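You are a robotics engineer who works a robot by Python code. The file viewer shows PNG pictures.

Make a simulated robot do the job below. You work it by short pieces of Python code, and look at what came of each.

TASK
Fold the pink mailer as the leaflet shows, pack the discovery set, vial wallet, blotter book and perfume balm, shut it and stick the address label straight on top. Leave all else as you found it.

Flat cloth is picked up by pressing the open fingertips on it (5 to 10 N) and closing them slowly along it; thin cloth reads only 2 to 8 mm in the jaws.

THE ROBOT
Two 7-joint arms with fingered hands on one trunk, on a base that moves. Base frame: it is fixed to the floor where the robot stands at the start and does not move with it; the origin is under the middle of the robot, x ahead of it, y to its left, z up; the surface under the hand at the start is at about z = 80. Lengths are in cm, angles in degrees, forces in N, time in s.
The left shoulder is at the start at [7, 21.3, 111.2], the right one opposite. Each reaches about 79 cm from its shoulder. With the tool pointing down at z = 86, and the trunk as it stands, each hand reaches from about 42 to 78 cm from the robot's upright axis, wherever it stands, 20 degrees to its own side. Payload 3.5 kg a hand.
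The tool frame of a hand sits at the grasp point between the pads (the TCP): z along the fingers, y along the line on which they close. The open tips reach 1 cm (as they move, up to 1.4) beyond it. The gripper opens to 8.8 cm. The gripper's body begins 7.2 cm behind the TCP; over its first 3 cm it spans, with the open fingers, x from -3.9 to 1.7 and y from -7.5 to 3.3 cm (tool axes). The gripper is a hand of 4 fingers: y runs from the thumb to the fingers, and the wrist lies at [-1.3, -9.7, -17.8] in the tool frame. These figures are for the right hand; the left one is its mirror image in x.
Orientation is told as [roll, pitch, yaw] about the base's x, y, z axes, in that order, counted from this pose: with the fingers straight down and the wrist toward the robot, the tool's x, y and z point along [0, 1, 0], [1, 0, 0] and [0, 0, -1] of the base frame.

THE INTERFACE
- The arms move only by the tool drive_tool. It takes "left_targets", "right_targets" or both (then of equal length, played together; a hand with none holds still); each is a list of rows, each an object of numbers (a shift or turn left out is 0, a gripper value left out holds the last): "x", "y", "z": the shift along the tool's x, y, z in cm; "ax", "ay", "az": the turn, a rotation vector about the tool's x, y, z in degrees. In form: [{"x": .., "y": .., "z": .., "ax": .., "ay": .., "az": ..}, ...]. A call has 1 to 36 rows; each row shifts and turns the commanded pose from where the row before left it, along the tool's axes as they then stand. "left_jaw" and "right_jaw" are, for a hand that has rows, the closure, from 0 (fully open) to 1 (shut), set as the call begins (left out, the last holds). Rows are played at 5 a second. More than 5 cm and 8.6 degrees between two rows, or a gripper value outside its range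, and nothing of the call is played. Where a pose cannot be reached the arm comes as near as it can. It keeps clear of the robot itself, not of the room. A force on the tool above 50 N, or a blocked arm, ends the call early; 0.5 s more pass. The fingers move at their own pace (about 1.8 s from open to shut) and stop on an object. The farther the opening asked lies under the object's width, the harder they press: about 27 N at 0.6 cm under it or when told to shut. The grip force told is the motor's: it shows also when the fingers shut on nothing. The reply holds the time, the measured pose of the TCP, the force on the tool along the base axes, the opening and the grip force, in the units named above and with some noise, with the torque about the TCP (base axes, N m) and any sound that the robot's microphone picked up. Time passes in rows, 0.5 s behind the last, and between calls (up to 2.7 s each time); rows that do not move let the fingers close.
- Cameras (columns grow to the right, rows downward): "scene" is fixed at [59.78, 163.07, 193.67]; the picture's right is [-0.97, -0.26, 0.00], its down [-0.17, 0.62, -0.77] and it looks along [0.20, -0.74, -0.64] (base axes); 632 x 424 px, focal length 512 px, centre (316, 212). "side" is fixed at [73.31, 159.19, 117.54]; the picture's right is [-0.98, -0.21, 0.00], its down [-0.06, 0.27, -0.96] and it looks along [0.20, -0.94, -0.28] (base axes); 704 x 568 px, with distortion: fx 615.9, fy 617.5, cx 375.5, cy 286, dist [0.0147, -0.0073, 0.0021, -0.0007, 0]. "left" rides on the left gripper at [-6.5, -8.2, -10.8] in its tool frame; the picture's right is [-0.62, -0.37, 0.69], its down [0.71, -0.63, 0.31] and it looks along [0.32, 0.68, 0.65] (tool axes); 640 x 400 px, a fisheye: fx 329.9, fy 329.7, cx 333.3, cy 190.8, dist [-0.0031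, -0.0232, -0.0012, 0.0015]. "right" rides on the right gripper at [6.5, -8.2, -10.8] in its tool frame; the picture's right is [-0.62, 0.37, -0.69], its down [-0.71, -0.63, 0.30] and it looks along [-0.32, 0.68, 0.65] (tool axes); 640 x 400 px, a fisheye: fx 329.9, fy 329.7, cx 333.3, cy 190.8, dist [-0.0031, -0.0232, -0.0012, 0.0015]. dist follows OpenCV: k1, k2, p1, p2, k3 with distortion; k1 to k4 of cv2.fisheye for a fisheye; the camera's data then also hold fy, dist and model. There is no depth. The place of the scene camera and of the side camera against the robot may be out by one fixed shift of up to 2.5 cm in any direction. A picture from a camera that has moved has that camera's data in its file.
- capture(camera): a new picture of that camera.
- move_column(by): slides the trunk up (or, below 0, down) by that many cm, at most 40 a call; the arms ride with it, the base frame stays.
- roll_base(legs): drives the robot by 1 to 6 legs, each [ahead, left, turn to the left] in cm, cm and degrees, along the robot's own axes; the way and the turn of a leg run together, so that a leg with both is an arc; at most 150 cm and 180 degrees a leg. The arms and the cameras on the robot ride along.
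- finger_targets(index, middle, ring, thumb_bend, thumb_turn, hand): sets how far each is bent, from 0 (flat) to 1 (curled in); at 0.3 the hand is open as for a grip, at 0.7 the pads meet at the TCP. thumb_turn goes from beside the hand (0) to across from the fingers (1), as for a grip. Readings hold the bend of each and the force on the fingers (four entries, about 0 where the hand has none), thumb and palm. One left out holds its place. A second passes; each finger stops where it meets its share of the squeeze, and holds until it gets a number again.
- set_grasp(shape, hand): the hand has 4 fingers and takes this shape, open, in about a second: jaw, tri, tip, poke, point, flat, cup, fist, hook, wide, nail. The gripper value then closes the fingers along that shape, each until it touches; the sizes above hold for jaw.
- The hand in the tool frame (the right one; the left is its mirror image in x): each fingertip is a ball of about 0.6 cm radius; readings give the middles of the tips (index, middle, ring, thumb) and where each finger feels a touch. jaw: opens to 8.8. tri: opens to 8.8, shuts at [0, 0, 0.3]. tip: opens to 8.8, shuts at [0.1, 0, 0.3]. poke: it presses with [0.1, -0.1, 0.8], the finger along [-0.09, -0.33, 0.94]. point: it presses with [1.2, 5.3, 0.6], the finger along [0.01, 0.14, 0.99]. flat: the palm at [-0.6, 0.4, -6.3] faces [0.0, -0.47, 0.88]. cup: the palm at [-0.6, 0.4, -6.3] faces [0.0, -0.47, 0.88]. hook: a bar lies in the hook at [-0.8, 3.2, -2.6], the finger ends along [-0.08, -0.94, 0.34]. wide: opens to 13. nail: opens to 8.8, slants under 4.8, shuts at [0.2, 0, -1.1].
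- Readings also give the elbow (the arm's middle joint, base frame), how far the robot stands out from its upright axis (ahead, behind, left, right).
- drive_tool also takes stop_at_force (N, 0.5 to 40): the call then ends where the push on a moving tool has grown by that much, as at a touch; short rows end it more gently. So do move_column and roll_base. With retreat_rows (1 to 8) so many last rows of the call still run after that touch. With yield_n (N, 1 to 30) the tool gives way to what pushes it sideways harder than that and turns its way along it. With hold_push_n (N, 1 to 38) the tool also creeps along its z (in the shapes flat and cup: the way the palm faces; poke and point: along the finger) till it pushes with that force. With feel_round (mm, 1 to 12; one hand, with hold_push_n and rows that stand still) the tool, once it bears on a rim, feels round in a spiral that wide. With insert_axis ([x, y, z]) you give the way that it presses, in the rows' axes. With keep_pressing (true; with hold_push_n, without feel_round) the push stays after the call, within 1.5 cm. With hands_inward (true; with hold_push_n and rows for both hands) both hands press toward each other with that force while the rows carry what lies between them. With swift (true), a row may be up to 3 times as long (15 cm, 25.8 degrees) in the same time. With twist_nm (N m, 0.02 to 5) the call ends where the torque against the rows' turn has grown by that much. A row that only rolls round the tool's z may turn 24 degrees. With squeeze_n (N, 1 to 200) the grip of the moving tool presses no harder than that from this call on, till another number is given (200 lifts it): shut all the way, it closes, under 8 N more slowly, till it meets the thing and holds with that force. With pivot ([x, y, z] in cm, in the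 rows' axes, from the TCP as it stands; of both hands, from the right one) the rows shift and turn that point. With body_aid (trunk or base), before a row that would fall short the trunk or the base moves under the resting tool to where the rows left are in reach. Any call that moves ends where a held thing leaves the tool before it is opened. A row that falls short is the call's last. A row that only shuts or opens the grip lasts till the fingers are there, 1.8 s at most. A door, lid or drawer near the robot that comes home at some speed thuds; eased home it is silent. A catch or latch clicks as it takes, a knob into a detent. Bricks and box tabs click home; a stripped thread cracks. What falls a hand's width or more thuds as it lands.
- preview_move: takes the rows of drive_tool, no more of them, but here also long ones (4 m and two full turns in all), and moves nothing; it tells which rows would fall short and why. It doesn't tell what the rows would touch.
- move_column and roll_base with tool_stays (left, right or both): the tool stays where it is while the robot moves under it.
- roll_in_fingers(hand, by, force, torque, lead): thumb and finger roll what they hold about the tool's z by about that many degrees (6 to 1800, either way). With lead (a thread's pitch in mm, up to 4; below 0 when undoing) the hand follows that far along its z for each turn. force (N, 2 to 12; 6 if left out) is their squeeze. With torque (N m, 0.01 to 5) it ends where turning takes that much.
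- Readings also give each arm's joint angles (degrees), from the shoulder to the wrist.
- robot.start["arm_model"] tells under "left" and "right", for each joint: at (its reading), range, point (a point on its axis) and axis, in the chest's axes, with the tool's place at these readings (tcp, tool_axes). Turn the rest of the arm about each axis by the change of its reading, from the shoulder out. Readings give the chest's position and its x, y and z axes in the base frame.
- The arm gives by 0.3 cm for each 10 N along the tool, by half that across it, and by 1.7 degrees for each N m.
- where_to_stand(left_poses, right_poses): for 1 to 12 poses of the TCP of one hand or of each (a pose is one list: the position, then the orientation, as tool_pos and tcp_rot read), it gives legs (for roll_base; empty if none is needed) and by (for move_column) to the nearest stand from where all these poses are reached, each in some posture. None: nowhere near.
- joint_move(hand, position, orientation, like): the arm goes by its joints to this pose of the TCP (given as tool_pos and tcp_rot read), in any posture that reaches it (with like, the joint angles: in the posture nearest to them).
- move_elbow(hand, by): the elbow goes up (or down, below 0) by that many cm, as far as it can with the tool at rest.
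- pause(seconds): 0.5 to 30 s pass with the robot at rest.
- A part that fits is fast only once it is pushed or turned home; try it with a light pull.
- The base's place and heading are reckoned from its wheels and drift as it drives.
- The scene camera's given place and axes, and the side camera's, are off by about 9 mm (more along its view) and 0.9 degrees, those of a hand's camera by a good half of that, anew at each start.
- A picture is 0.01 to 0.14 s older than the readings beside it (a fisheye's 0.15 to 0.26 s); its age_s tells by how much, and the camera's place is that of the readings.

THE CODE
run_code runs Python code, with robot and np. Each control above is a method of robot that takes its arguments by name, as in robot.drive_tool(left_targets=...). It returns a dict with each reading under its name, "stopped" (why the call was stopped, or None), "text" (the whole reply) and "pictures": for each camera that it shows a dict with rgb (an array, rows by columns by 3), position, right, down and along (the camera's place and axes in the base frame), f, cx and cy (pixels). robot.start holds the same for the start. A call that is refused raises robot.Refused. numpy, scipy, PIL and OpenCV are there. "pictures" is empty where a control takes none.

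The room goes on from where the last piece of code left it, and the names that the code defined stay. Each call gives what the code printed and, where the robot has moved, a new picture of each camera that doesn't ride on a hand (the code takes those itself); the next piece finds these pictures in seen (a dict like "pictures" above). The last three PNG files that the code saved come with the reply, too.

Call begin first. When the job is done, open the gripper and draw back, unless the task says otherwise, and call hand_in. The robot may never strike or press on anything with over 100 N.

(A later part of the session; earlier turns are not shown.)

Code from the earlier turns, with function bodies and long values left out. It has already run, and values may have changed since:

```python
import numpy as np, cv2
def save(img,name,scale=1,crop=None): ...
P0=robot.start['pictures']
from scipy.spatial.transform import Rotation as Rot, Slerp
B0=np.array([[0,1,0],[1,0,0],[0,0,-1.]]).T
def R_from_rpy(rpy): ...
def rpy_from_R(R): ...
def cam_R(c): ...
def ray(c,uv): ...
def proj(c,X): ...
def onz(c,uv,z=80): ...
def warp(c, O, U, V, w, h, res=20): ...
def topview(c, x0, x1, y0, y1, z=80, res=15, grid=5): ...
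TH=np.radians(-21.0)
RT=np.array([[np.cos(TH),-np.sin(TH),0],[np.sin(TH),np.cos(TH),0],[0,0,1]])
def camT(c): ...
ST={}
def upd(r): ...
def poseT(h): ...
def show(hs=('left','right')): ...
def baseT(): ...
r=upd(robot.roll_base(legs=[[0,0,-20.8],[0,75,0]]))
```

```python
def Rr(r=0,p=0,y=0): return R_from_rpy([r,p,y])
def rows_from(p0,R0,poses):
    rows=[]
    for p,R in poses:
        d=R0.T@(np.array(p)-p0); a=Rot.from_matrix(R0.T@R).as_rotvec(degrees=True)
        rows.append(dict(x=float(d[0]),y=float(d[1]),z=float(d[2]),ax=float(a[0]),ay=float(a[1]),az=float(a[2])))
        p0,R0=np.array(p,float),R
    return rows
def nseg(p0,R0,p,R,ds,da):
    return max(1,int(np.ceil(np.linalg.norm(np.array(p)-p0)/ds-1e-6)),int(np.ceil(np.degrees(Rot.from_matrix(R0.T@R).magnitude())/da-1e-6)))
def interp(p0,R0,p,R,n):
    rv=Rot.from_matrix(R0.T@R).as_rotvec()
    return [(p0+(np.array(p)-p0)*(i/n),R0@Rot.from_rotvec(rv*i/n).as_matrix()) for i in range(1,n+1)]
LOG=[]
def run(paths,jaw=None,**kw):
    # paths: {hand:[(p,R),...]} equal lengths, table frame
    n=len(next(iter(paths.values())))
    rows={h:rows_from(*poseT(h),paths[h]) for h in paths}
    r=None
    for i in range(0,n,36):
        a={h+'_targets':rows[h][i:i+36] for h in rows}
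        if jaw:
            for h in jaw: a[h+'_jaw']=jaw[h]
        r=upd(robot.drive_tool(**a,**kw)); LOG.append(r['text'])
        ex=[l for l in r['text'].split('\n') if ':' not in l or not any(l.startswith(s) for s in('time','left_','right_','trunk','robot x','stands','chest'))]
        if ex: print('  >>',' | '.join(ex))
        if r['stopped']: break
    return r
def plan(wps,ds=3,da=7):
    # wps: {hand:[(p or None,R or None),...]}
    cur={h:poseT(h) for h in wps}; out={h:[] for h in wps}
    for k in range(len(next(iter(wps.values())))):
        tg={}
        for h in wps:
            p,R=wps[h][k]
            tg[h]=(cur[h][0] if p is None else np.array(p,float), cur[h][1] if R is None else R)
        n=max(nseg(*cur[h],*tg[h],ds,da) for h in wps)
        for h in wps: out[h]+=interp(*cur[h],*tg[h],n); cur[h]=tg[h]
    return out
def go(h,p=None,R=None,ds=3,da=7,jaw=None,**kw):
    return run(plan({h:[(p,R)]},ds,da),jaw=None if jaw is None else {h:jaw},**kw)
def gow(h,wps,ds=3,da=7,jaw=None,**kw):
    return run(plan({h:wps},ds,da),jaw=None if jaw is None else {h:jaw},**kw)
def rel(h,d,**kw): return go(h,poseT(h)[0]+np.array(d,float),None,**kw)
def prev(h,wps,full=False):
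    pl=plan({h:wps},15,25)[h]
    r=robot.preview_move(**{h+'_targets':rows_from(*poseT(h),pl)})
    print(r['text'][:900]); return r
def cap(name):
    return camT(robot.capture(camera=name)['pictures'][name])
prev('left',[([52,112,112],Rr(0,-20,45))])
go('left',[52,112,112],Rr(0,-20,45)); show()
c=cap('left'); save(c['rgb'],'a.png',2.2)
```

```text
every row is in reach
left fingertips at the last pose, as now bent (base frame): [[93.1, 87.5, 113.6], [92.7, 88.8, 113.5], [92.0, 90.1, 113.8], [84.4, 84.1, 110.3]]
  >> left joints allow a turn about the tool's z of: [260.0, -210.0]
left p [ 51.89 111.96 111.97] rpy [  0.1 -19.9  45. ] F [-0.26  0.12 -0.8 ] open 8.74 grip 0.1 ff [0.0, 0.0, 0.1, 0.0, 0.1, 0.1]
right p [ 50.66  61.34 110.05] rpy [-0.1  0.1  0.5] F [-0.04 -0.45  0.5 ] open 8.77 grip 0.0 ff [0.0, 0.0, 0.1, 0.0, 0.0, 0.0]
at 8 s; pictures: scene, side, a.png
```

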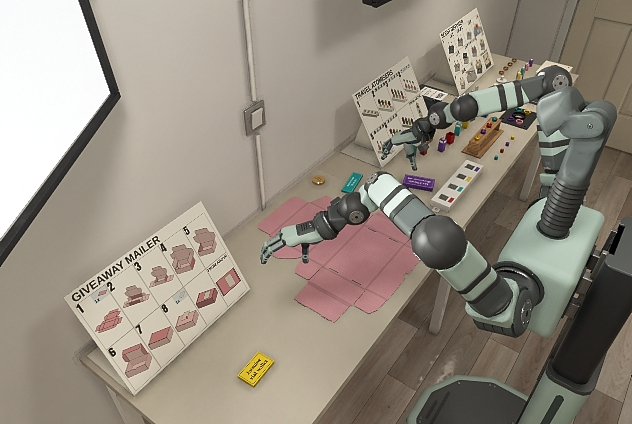

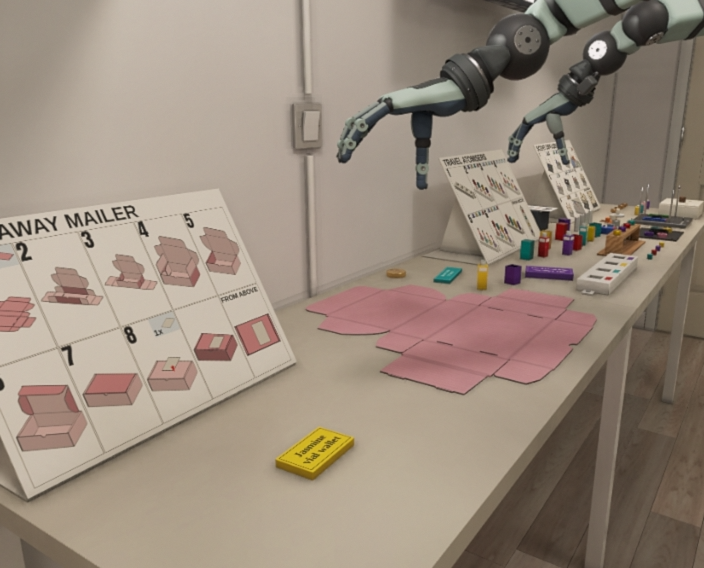

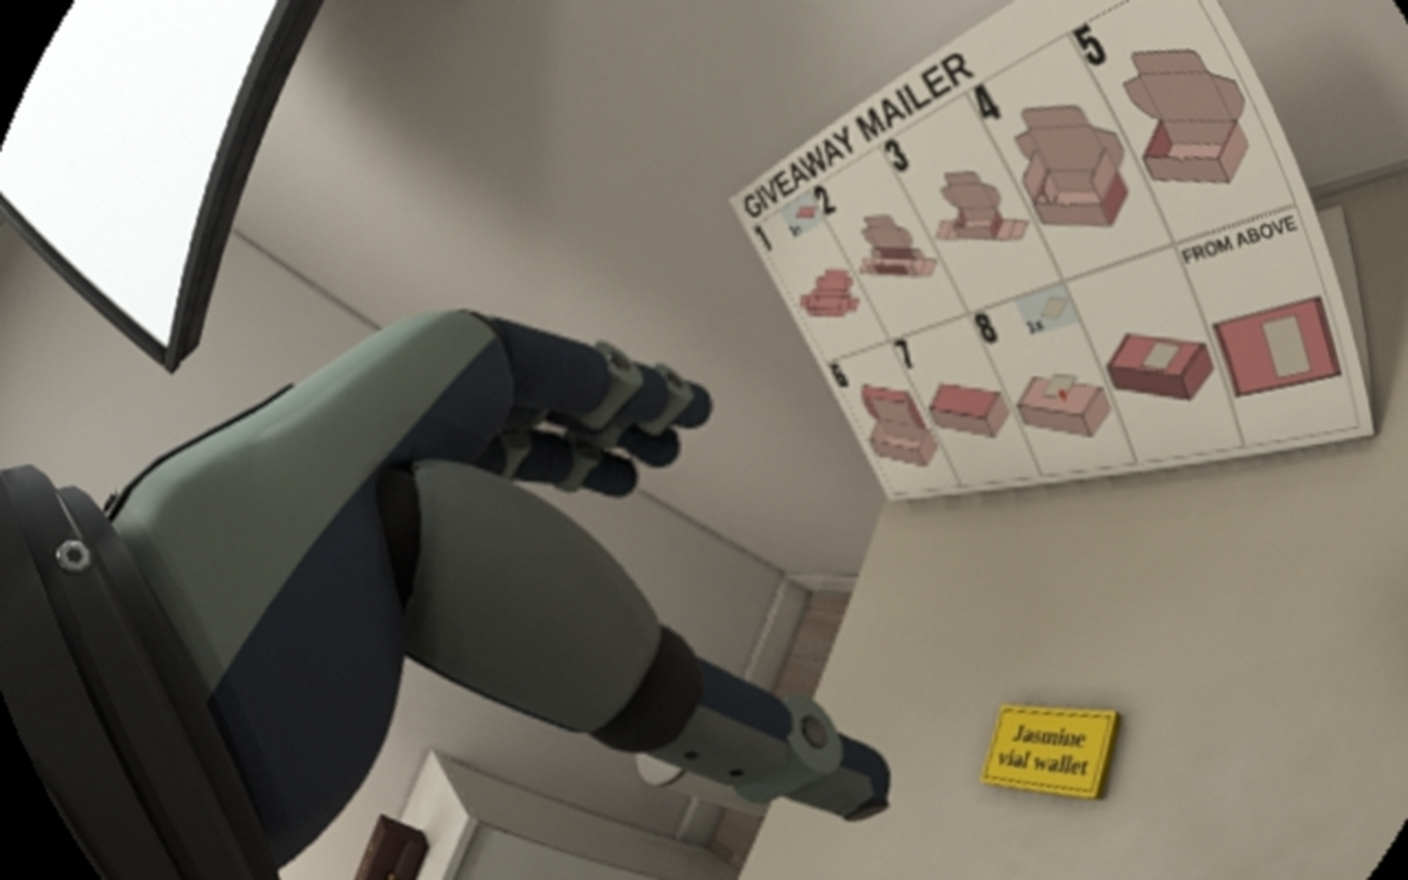

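```python
prev('left',[([62,128,104],Rr(0,-20,35))])
go('left',[62,128,104],Rr(0,-20,35)); show(['left'])
c=cap('left'); save(c['rgb'],'a.png',2.2)
tl=np.radians(30)
V=np.array([-np.sin(tl),0,-np.cos(tl)])
O=np.array([72,150,80])-V*33
save(warp(c,O,[0,-1,0],V,50,35,30),'b.png')
```

```text
every row is in reach
left fingertips at the last pose, as now bent (base frame): [[108.5, 98.0, 105.7], [108.3, 99.4, 105.6], [107.8, 100.8, 105.9], [99.3, 96.3, 102.3]]
  >> left joints allow a turn about the tool's z of: [80.0, -60.0]
left p [ 62.04 128.02 104.16] rpy [  0.2 -20.2  35.2] F [-0.02 -0.22 -0.5 ] open 8.74 grip 0.1 ff [0.1, 0.1, 0.0, 0.0, 0.0, 0.1]
at 10 s; pictures: scene, side, a.png, b.png
```

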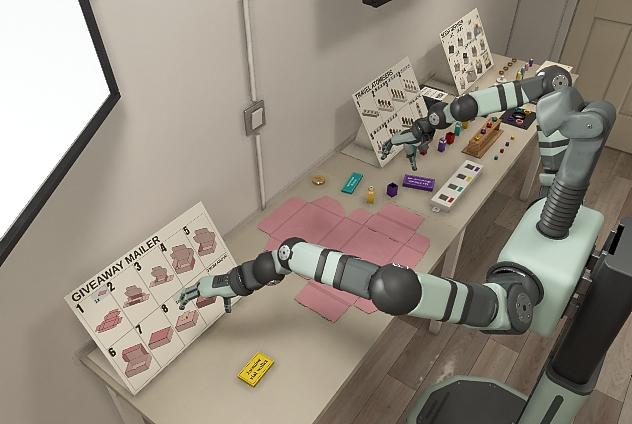

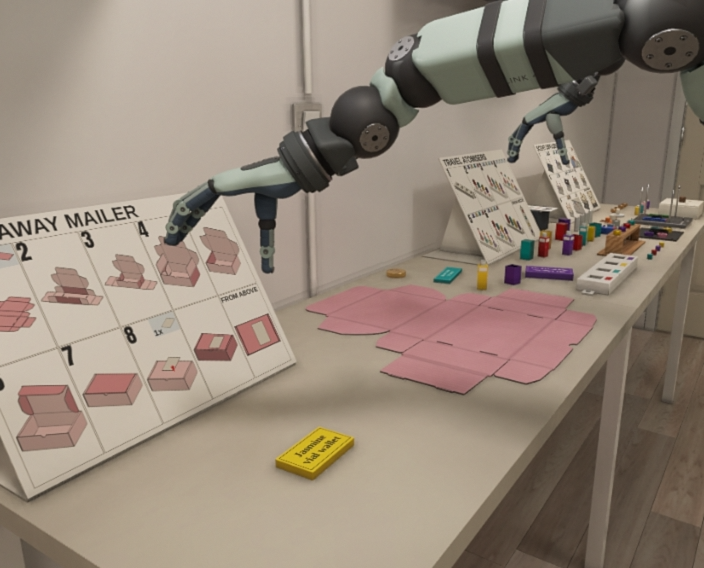

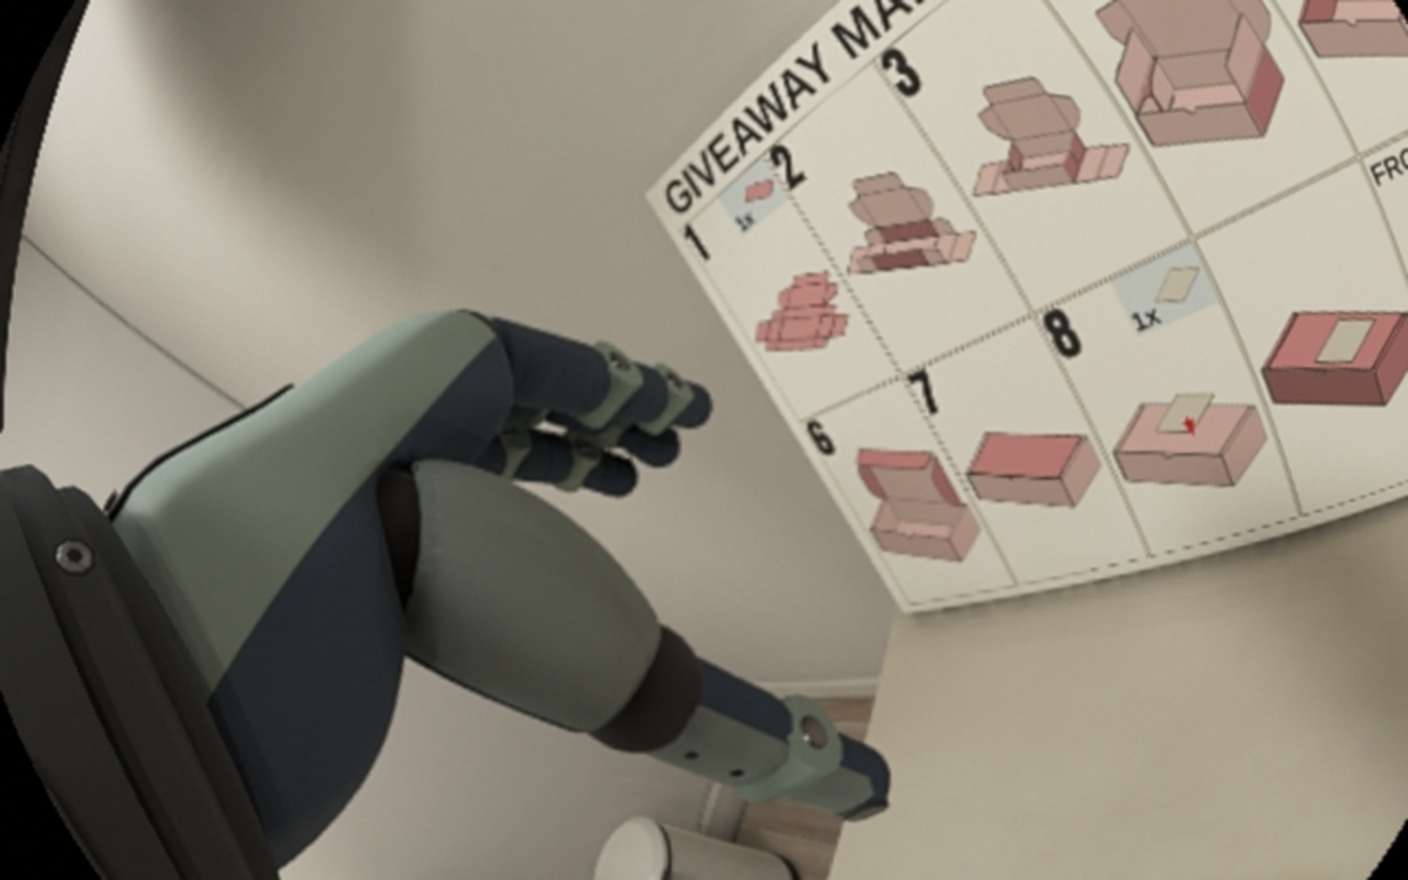

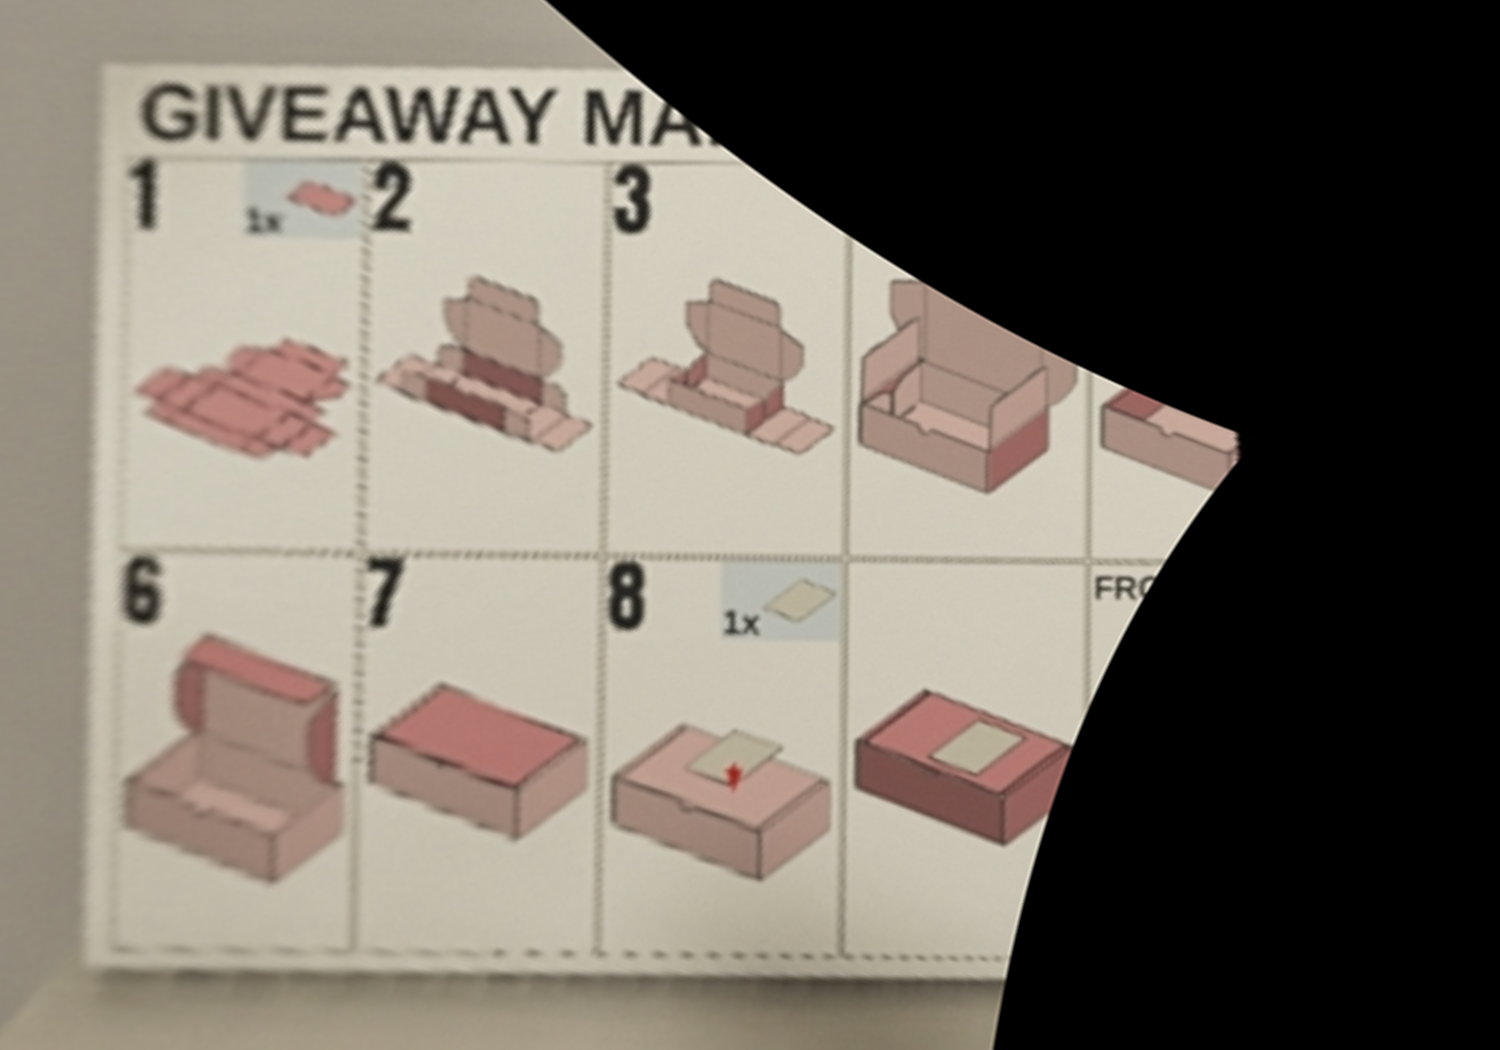

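```python
go('left',[63,113,101],Rr(0,-25,25)); show(['left'])
c=cap('left'); save(c['rgb'],'a.png',2.2)
O=np.array([72,126,80])-V*30
save(warp(c,O,[0,-1,0],V,25,31,40),'b.png')
```

```text
>> left joints allow a turn about the tool's z of: [140.0, -90.0]
left p [ 63.01 113.14 101.  ] rpy [ -0.1 -25.1  24.9] F [-0.68 -0.47 -0.6 ] open 8.74 grip 0.0 ff [0.0, 0.1, 0.0, 0.0, 0.0, 0.1]
at 12 s; pictures: scene, side, a.png, b.png
```

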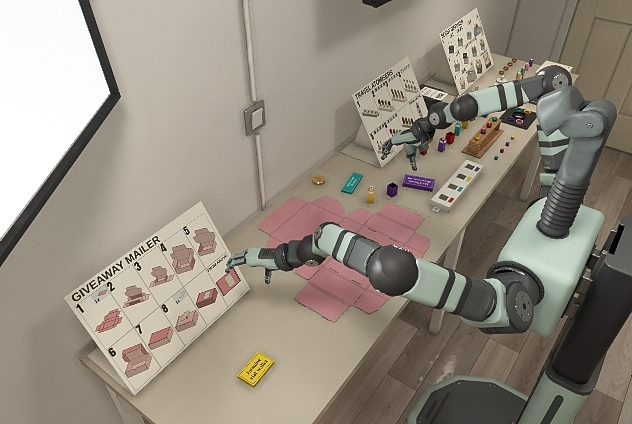

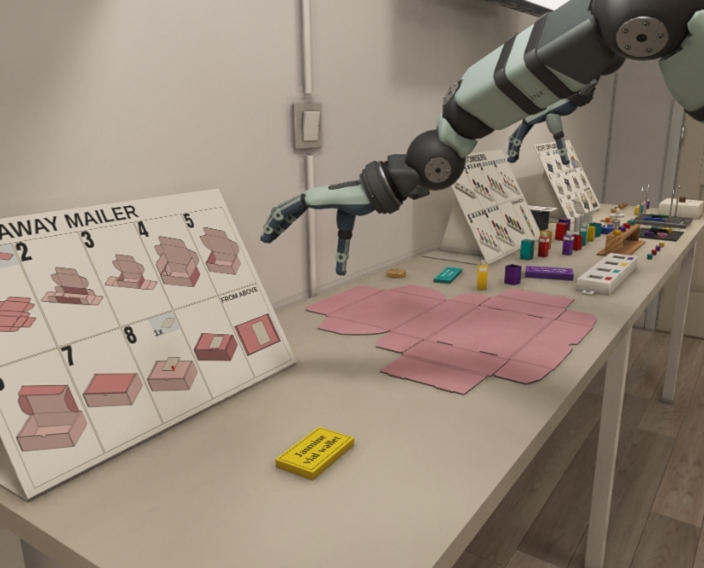

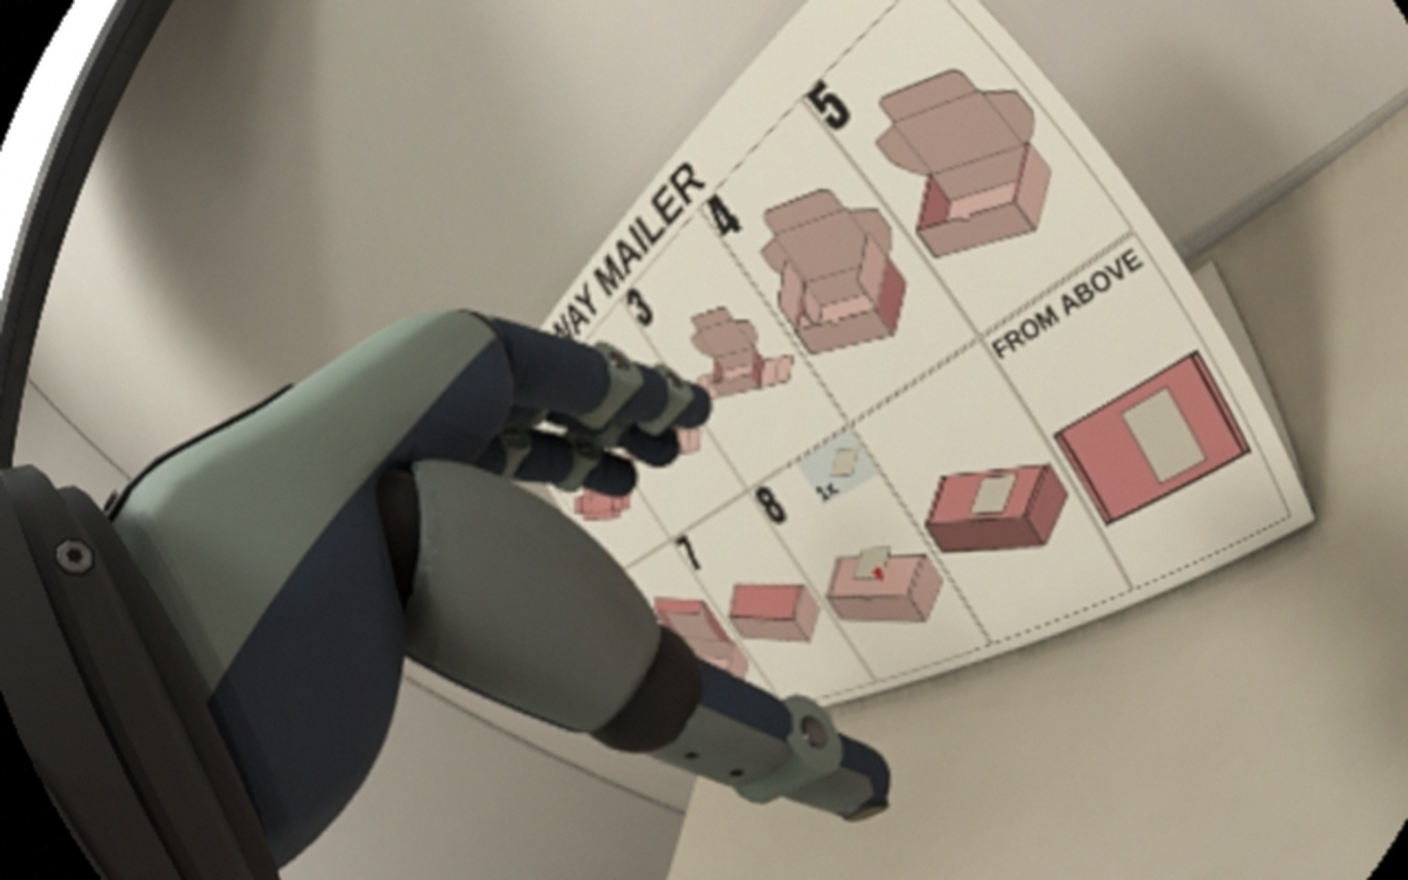

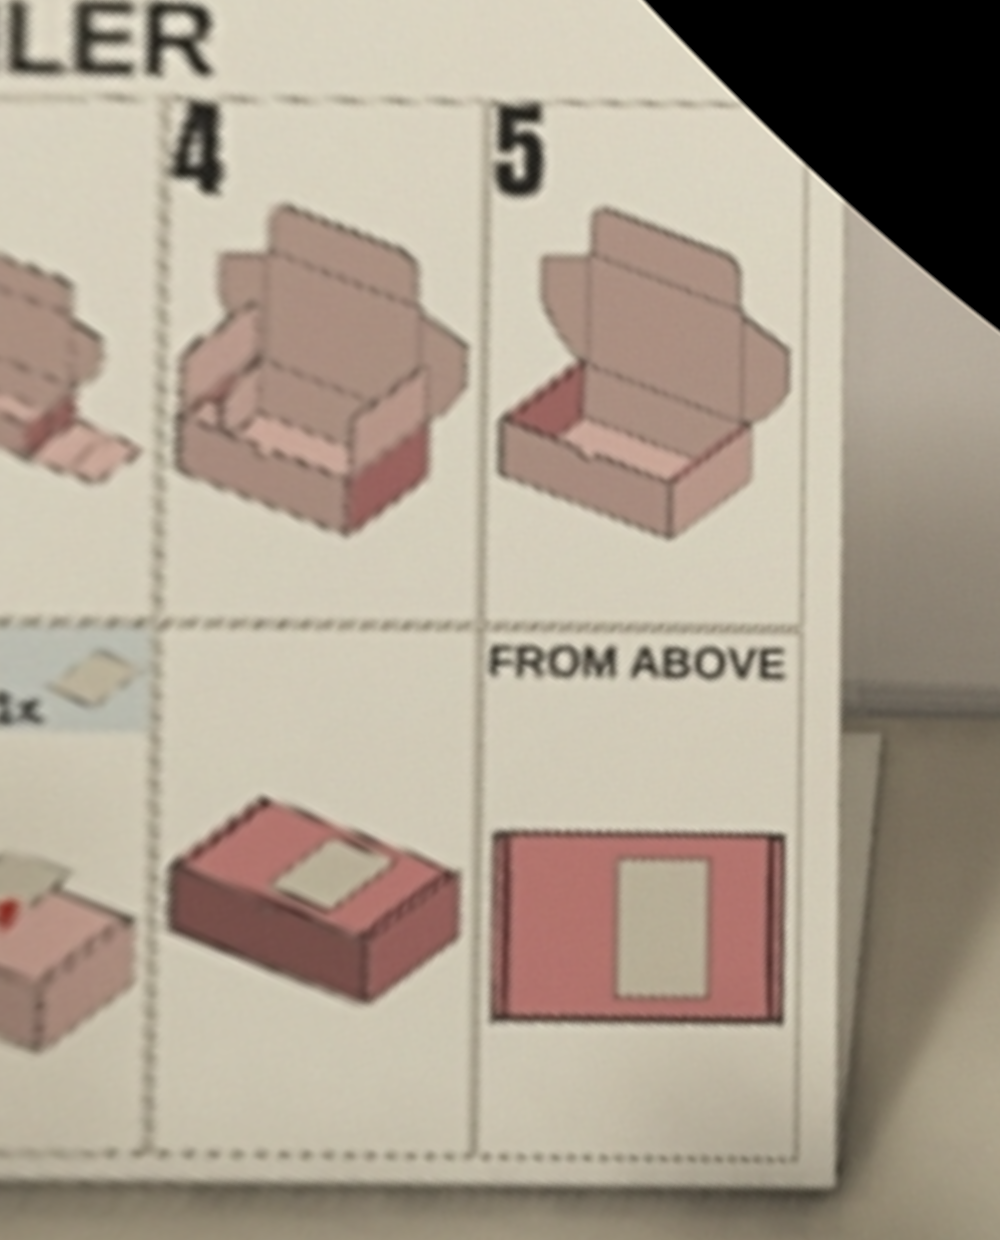

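```python
VIEWS=[]
def both(pl,Rl,pr,Rrr,ds=3,da=7,**kw):
    return run(plan({'left':[(pl,Rl)],'right':[(pr,Rrr)]},ds,da),**kw)
def snap(h):
    c=cap(h); c['hand']=h; c['pose']=poseT(h); VIEWS.append(c); return c
both([54,94,106],Rr(0,10,20),[54,52,106],Rr(0,10,-20))
robot.pause(seconds=0.5); show()
a=snap('left'); b=snap('right')
save(a['rgb'],'a.png',2.2); save(b['rgb'],'b.png',2.2)
```

```text
>> left joints allow a turn about the tool's z of: [140.0, -50.0] | right joints allow a turn about the tool's z of: [60.0, -140.0]
left p [ 53.9   94.03 106.18] rpy [ 0.2 10.  19.7] F [ 0.74 -0.25  0.2 ] open 8.76 grip 0.0 ff [0.0, 0.0, 0.1, 0.1, 0.0, 0.1]
right p [ 53.8   52.07 105.92] rpy [  0.2  10.  -19.9] F [ 0.2  -0.24  0.  ] open 8.77 grip 0.1 ff [0.0, 0.0, 0.0, 0.0, 0.1, 0.0]
at 16 s; pictures: scene, side, a.png, b.png
```

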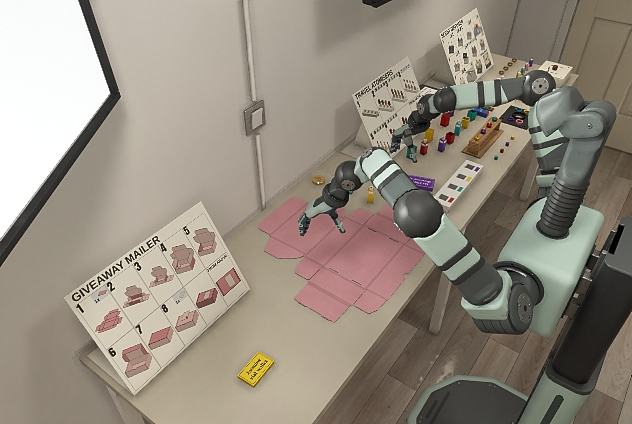

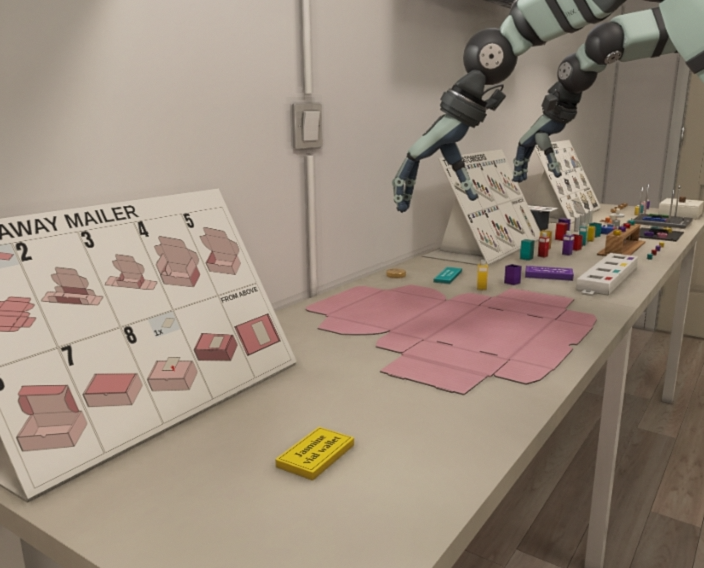

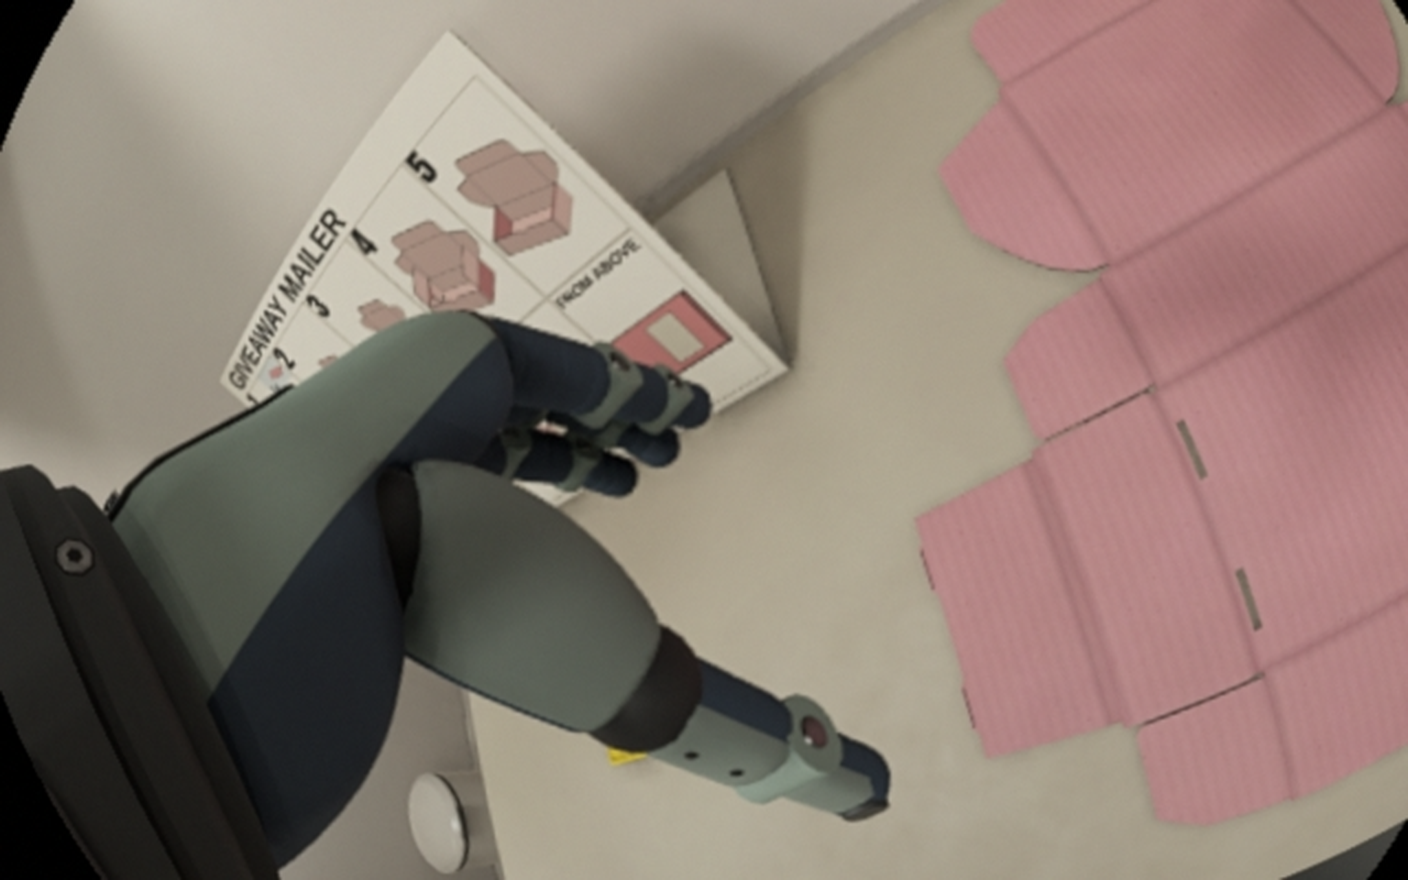

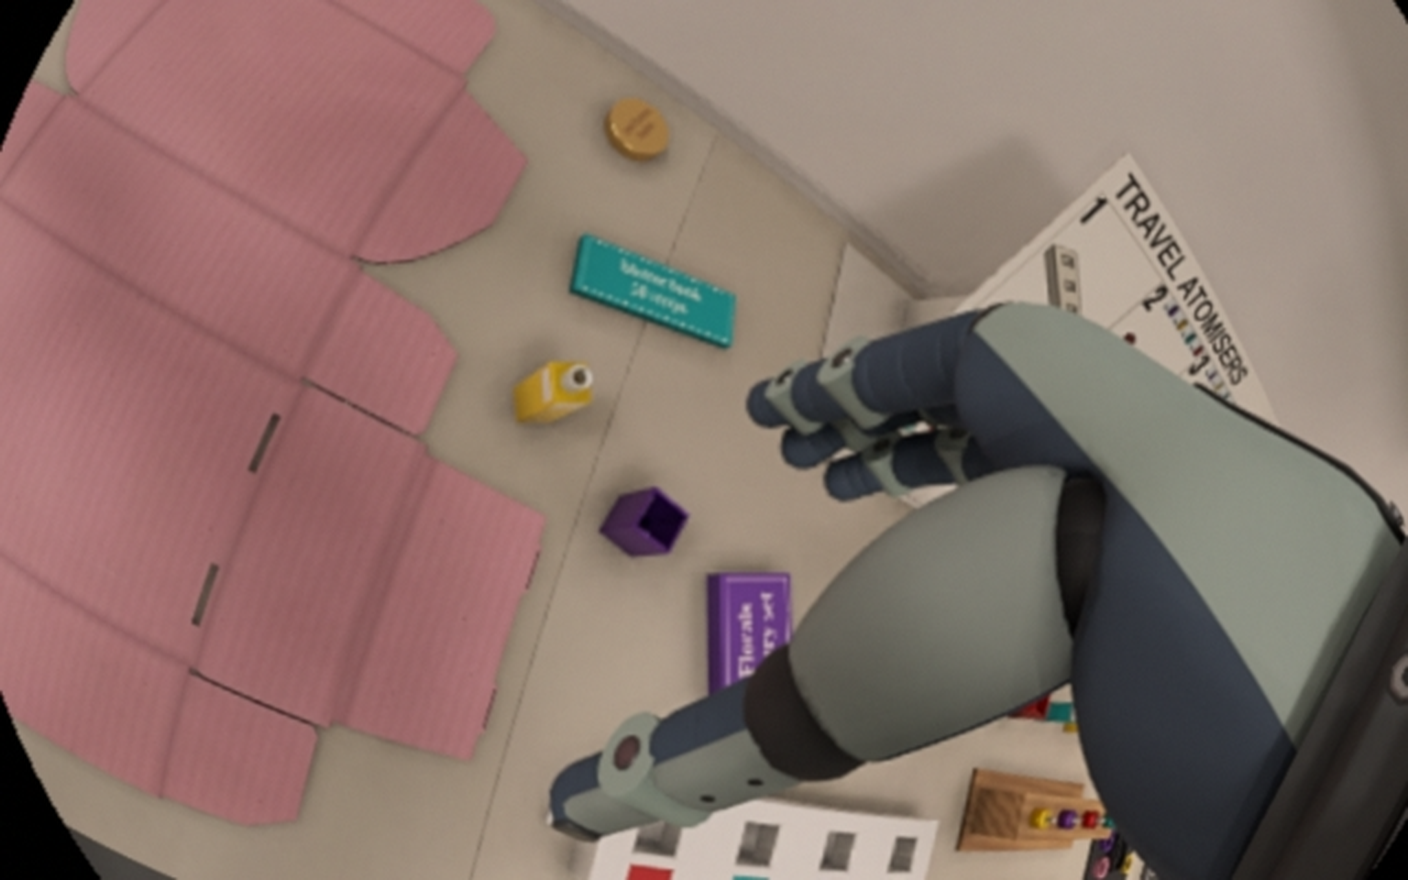

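```python
save(topview(a,33,93,62,104,z=80.15,res=20),'a.png'); save(topview(b,33,93,40,82,z=80.15,res=20),'b.png')
both([56,92,108],Rr(0,5,-10),[56,52,108],Rr(0,5,10))
robot.pause(seconds=0.5); show()
a2=snap('left'); b2=snap('right')
save(np.hstack([a2['rgb'],b2['rgb']]),'c.png',1.3)
```

```text
>> left joints allow a turn about the tool's z of: [110.0, -70.0] | right joints allow a turn about the tool's z of: [90.0, -110.0]
left p [ 56.13  91.96 108.03] rpy [-0.1  4.9 -9.6] F [ 0.89 -0.09 -0.9 ] open 8.76 grip 0.1 ff [0.1, 0.0, 0.0, 0.0, 0.1, 0.1]
right p [ 56.11  51.69 108.1 ] rpy [-0.3  5.  10.1] F [ 0.65 -0.29  0.2 ] open 8.77 grip 0.2 ff [0.0, 0.0, 0.1, 0.0, 0.1, 0.0]
at 18 s; pictures: scene, side, a.png, b.png, c.png
```

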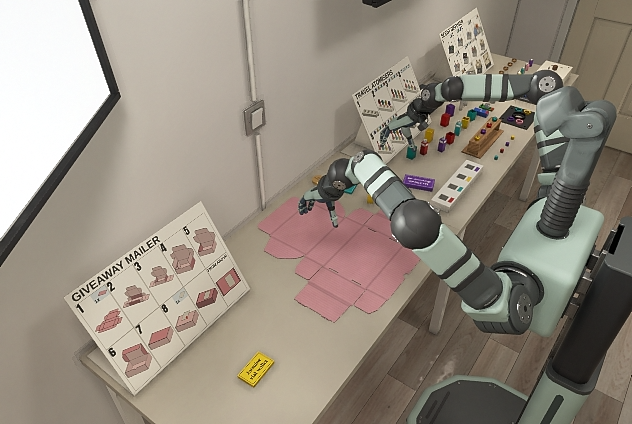

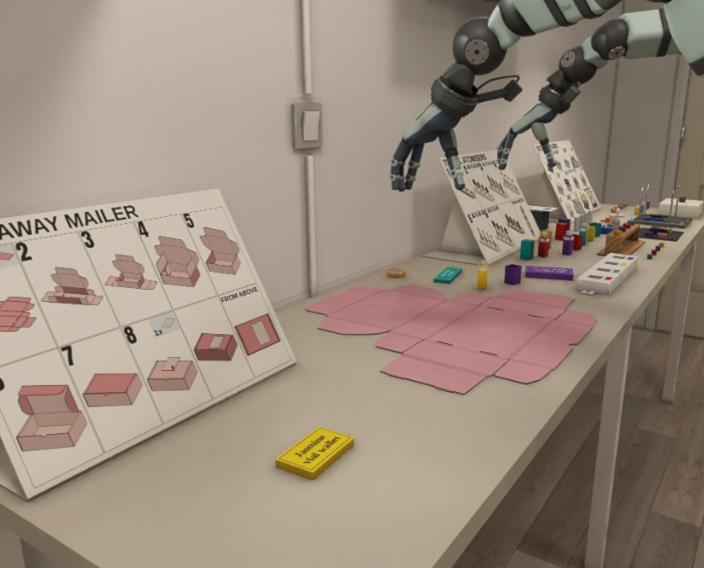

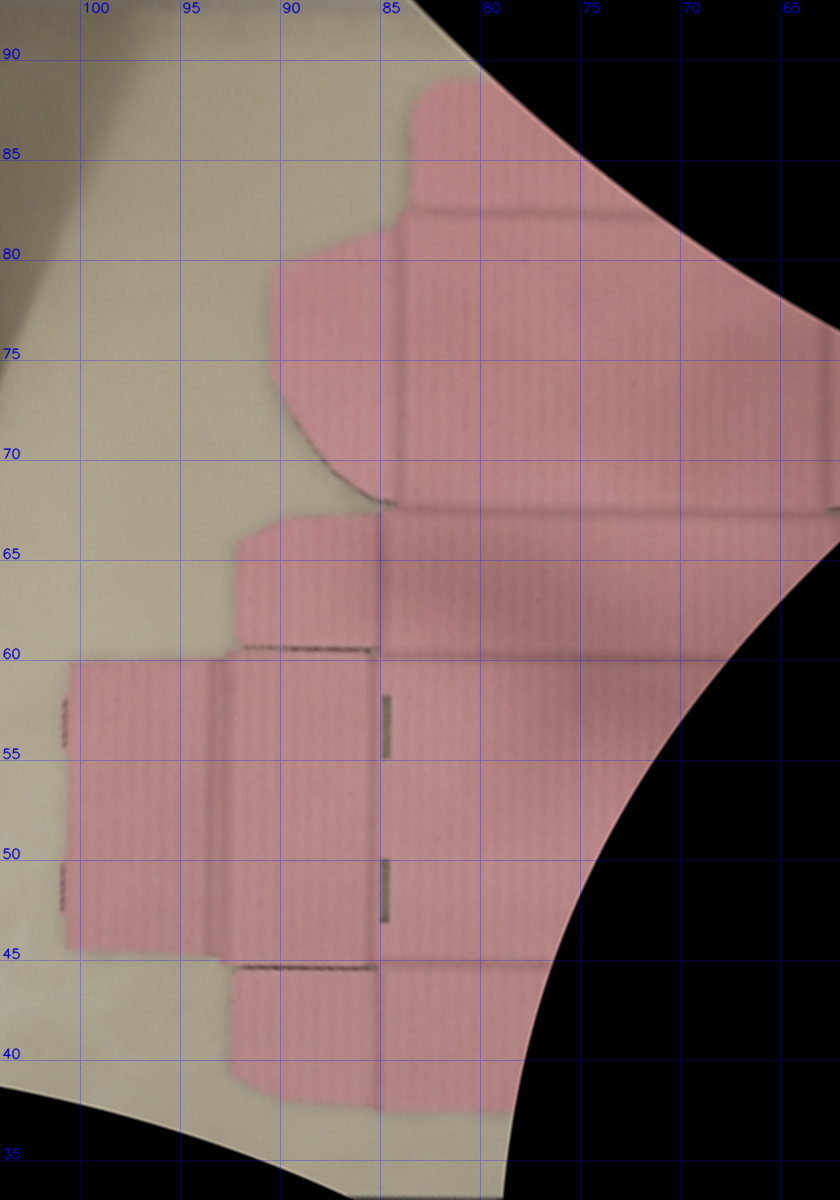

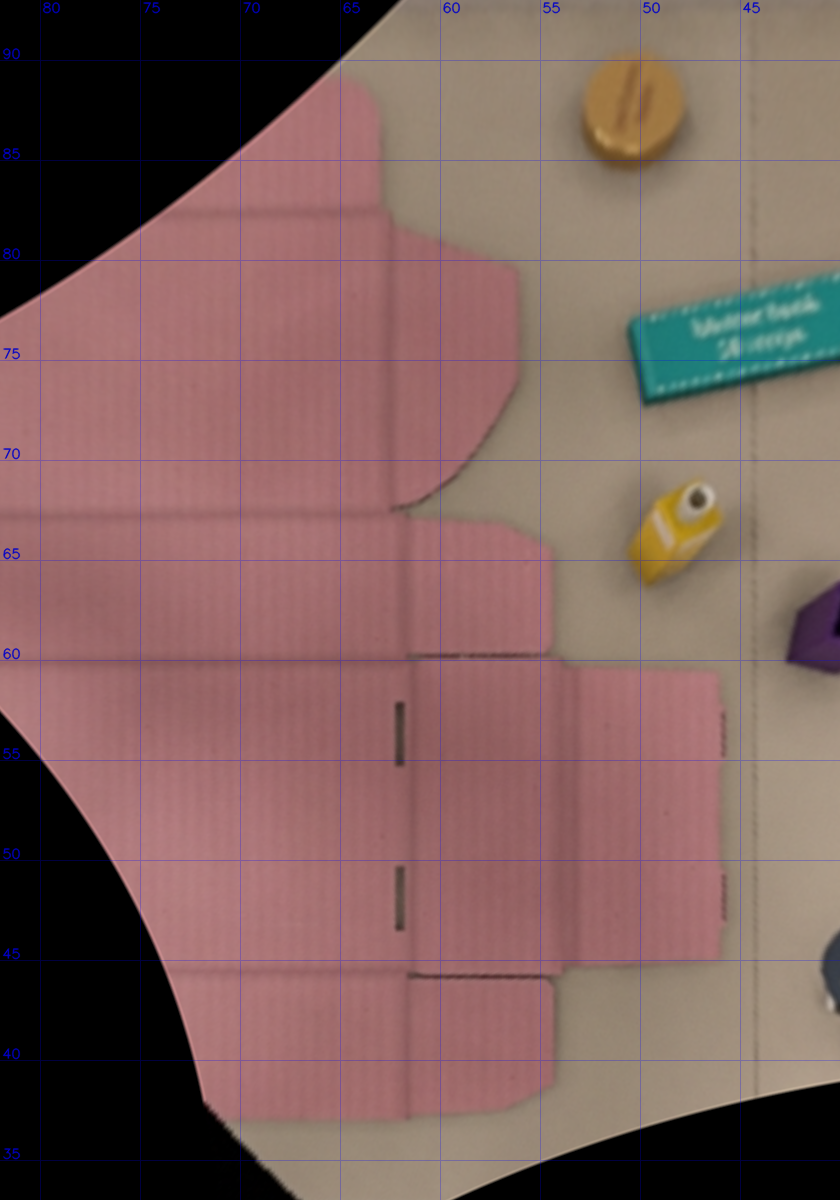

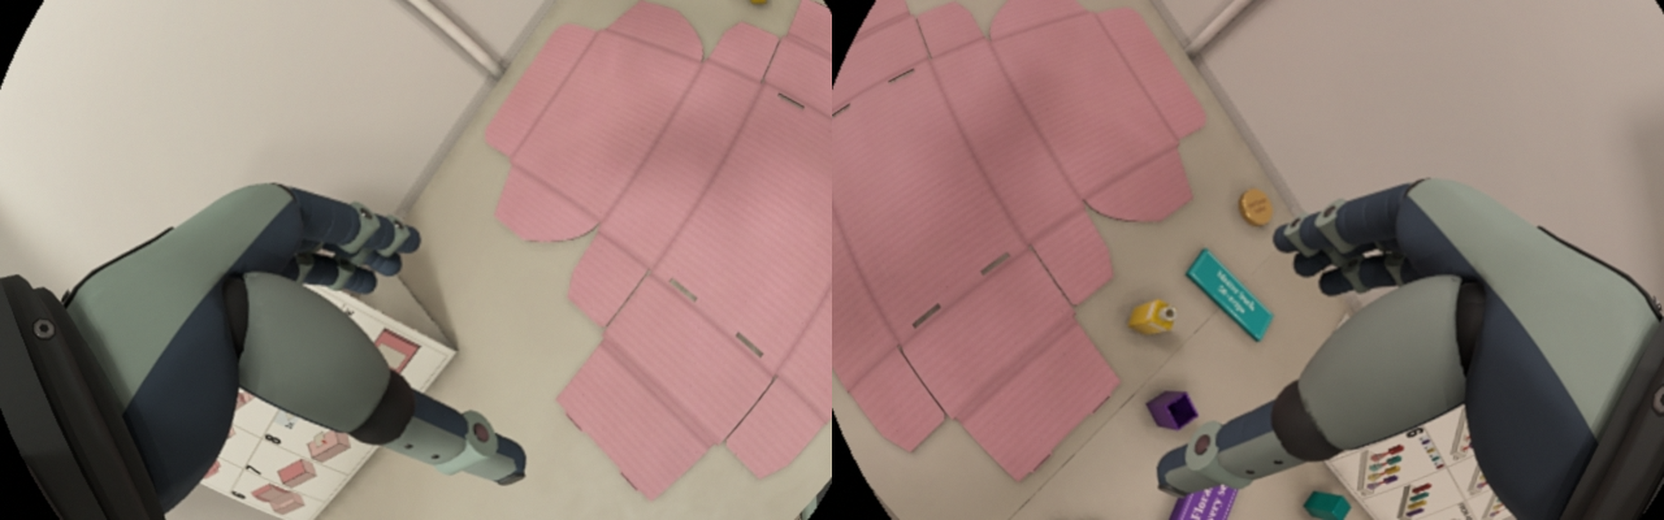

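```python
# left hand looks at right hand
both([50,92,104],Rr(0,-10,-60),[58,70,104],Rr(0,0,0))
show()
ims=[]
for sh in ['nail','poke','point','flat']:
    r=upd(robot.set_grasp(shape=sh,hand='right'))
    print(sh,r['right_bend'],r['right_fingertips'],r['right_opening'])
    ims.append(cap('left')['rgb'])
save(np.vstack([np.hstack(ims[:2]),np.hstack(ims[2:])]),'a.png',1.3)
r=upd(robot.set_grasp(shape='jaw',hand='right'))
```

```text
>> left joints allow a turn about the tool's z of: [170.0, -180.0] | right joints allow a turn about the tool's z of: [40.0, -120.0]
left p [ 49.86  92.2  103.84] rpy [ -0.2 -10.2 -60.1] F [-0.65  0.29  0.7 ] open 8.76 grip 0.1 ff [0.0, 0.0, 0.0, 0.0, 0.0, 0.0]
right p [ 58.02  70.08 103.88] rpy [ 0.  -0.1 -0.1] F [-0.29 -0.65 -0.9 ] open 8.77 grip 0.1 ff [0.0, 0.0, 0.0, 0.0, 0.1, 0.0]
nail [0.3, 0.92, 0.92, 0.33, 0.97] [[0.17, 4.9, 0.25], [-0.67, -0.31, -3.72], [-2.11, -0.55, -4.21], [-0.03, -5.02, 0.1]] 8.8
poke [0.67, 0.91, 0.93, 1.0, 0.93] [[0.14, 0.54, 0.44], [-0.84, -0.24, -3.74], [-2.07, -0.49, -4.23], [1.0, 0.24, -3.19]] 0.0
point [0.28, 0.96, 0.96, 0.99, 0.63] [[1.27, 5.12, 0.18], [-0.78, -0.69, -4.3], [-2.12, -0.96, -4.72], [1.57, 2.82, -2.21]] 0.0
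flat [0.02, 0.03, 0.09, 0.33, 0.22] [[1.07, 7.89, -1.9], [-0.96, 8.5, -1.31], [-2.71, 7.43, -1.23], [3.48, 4.72, -3.89]] 8.05
at 26 s; pictures: scene, side, a.png
```

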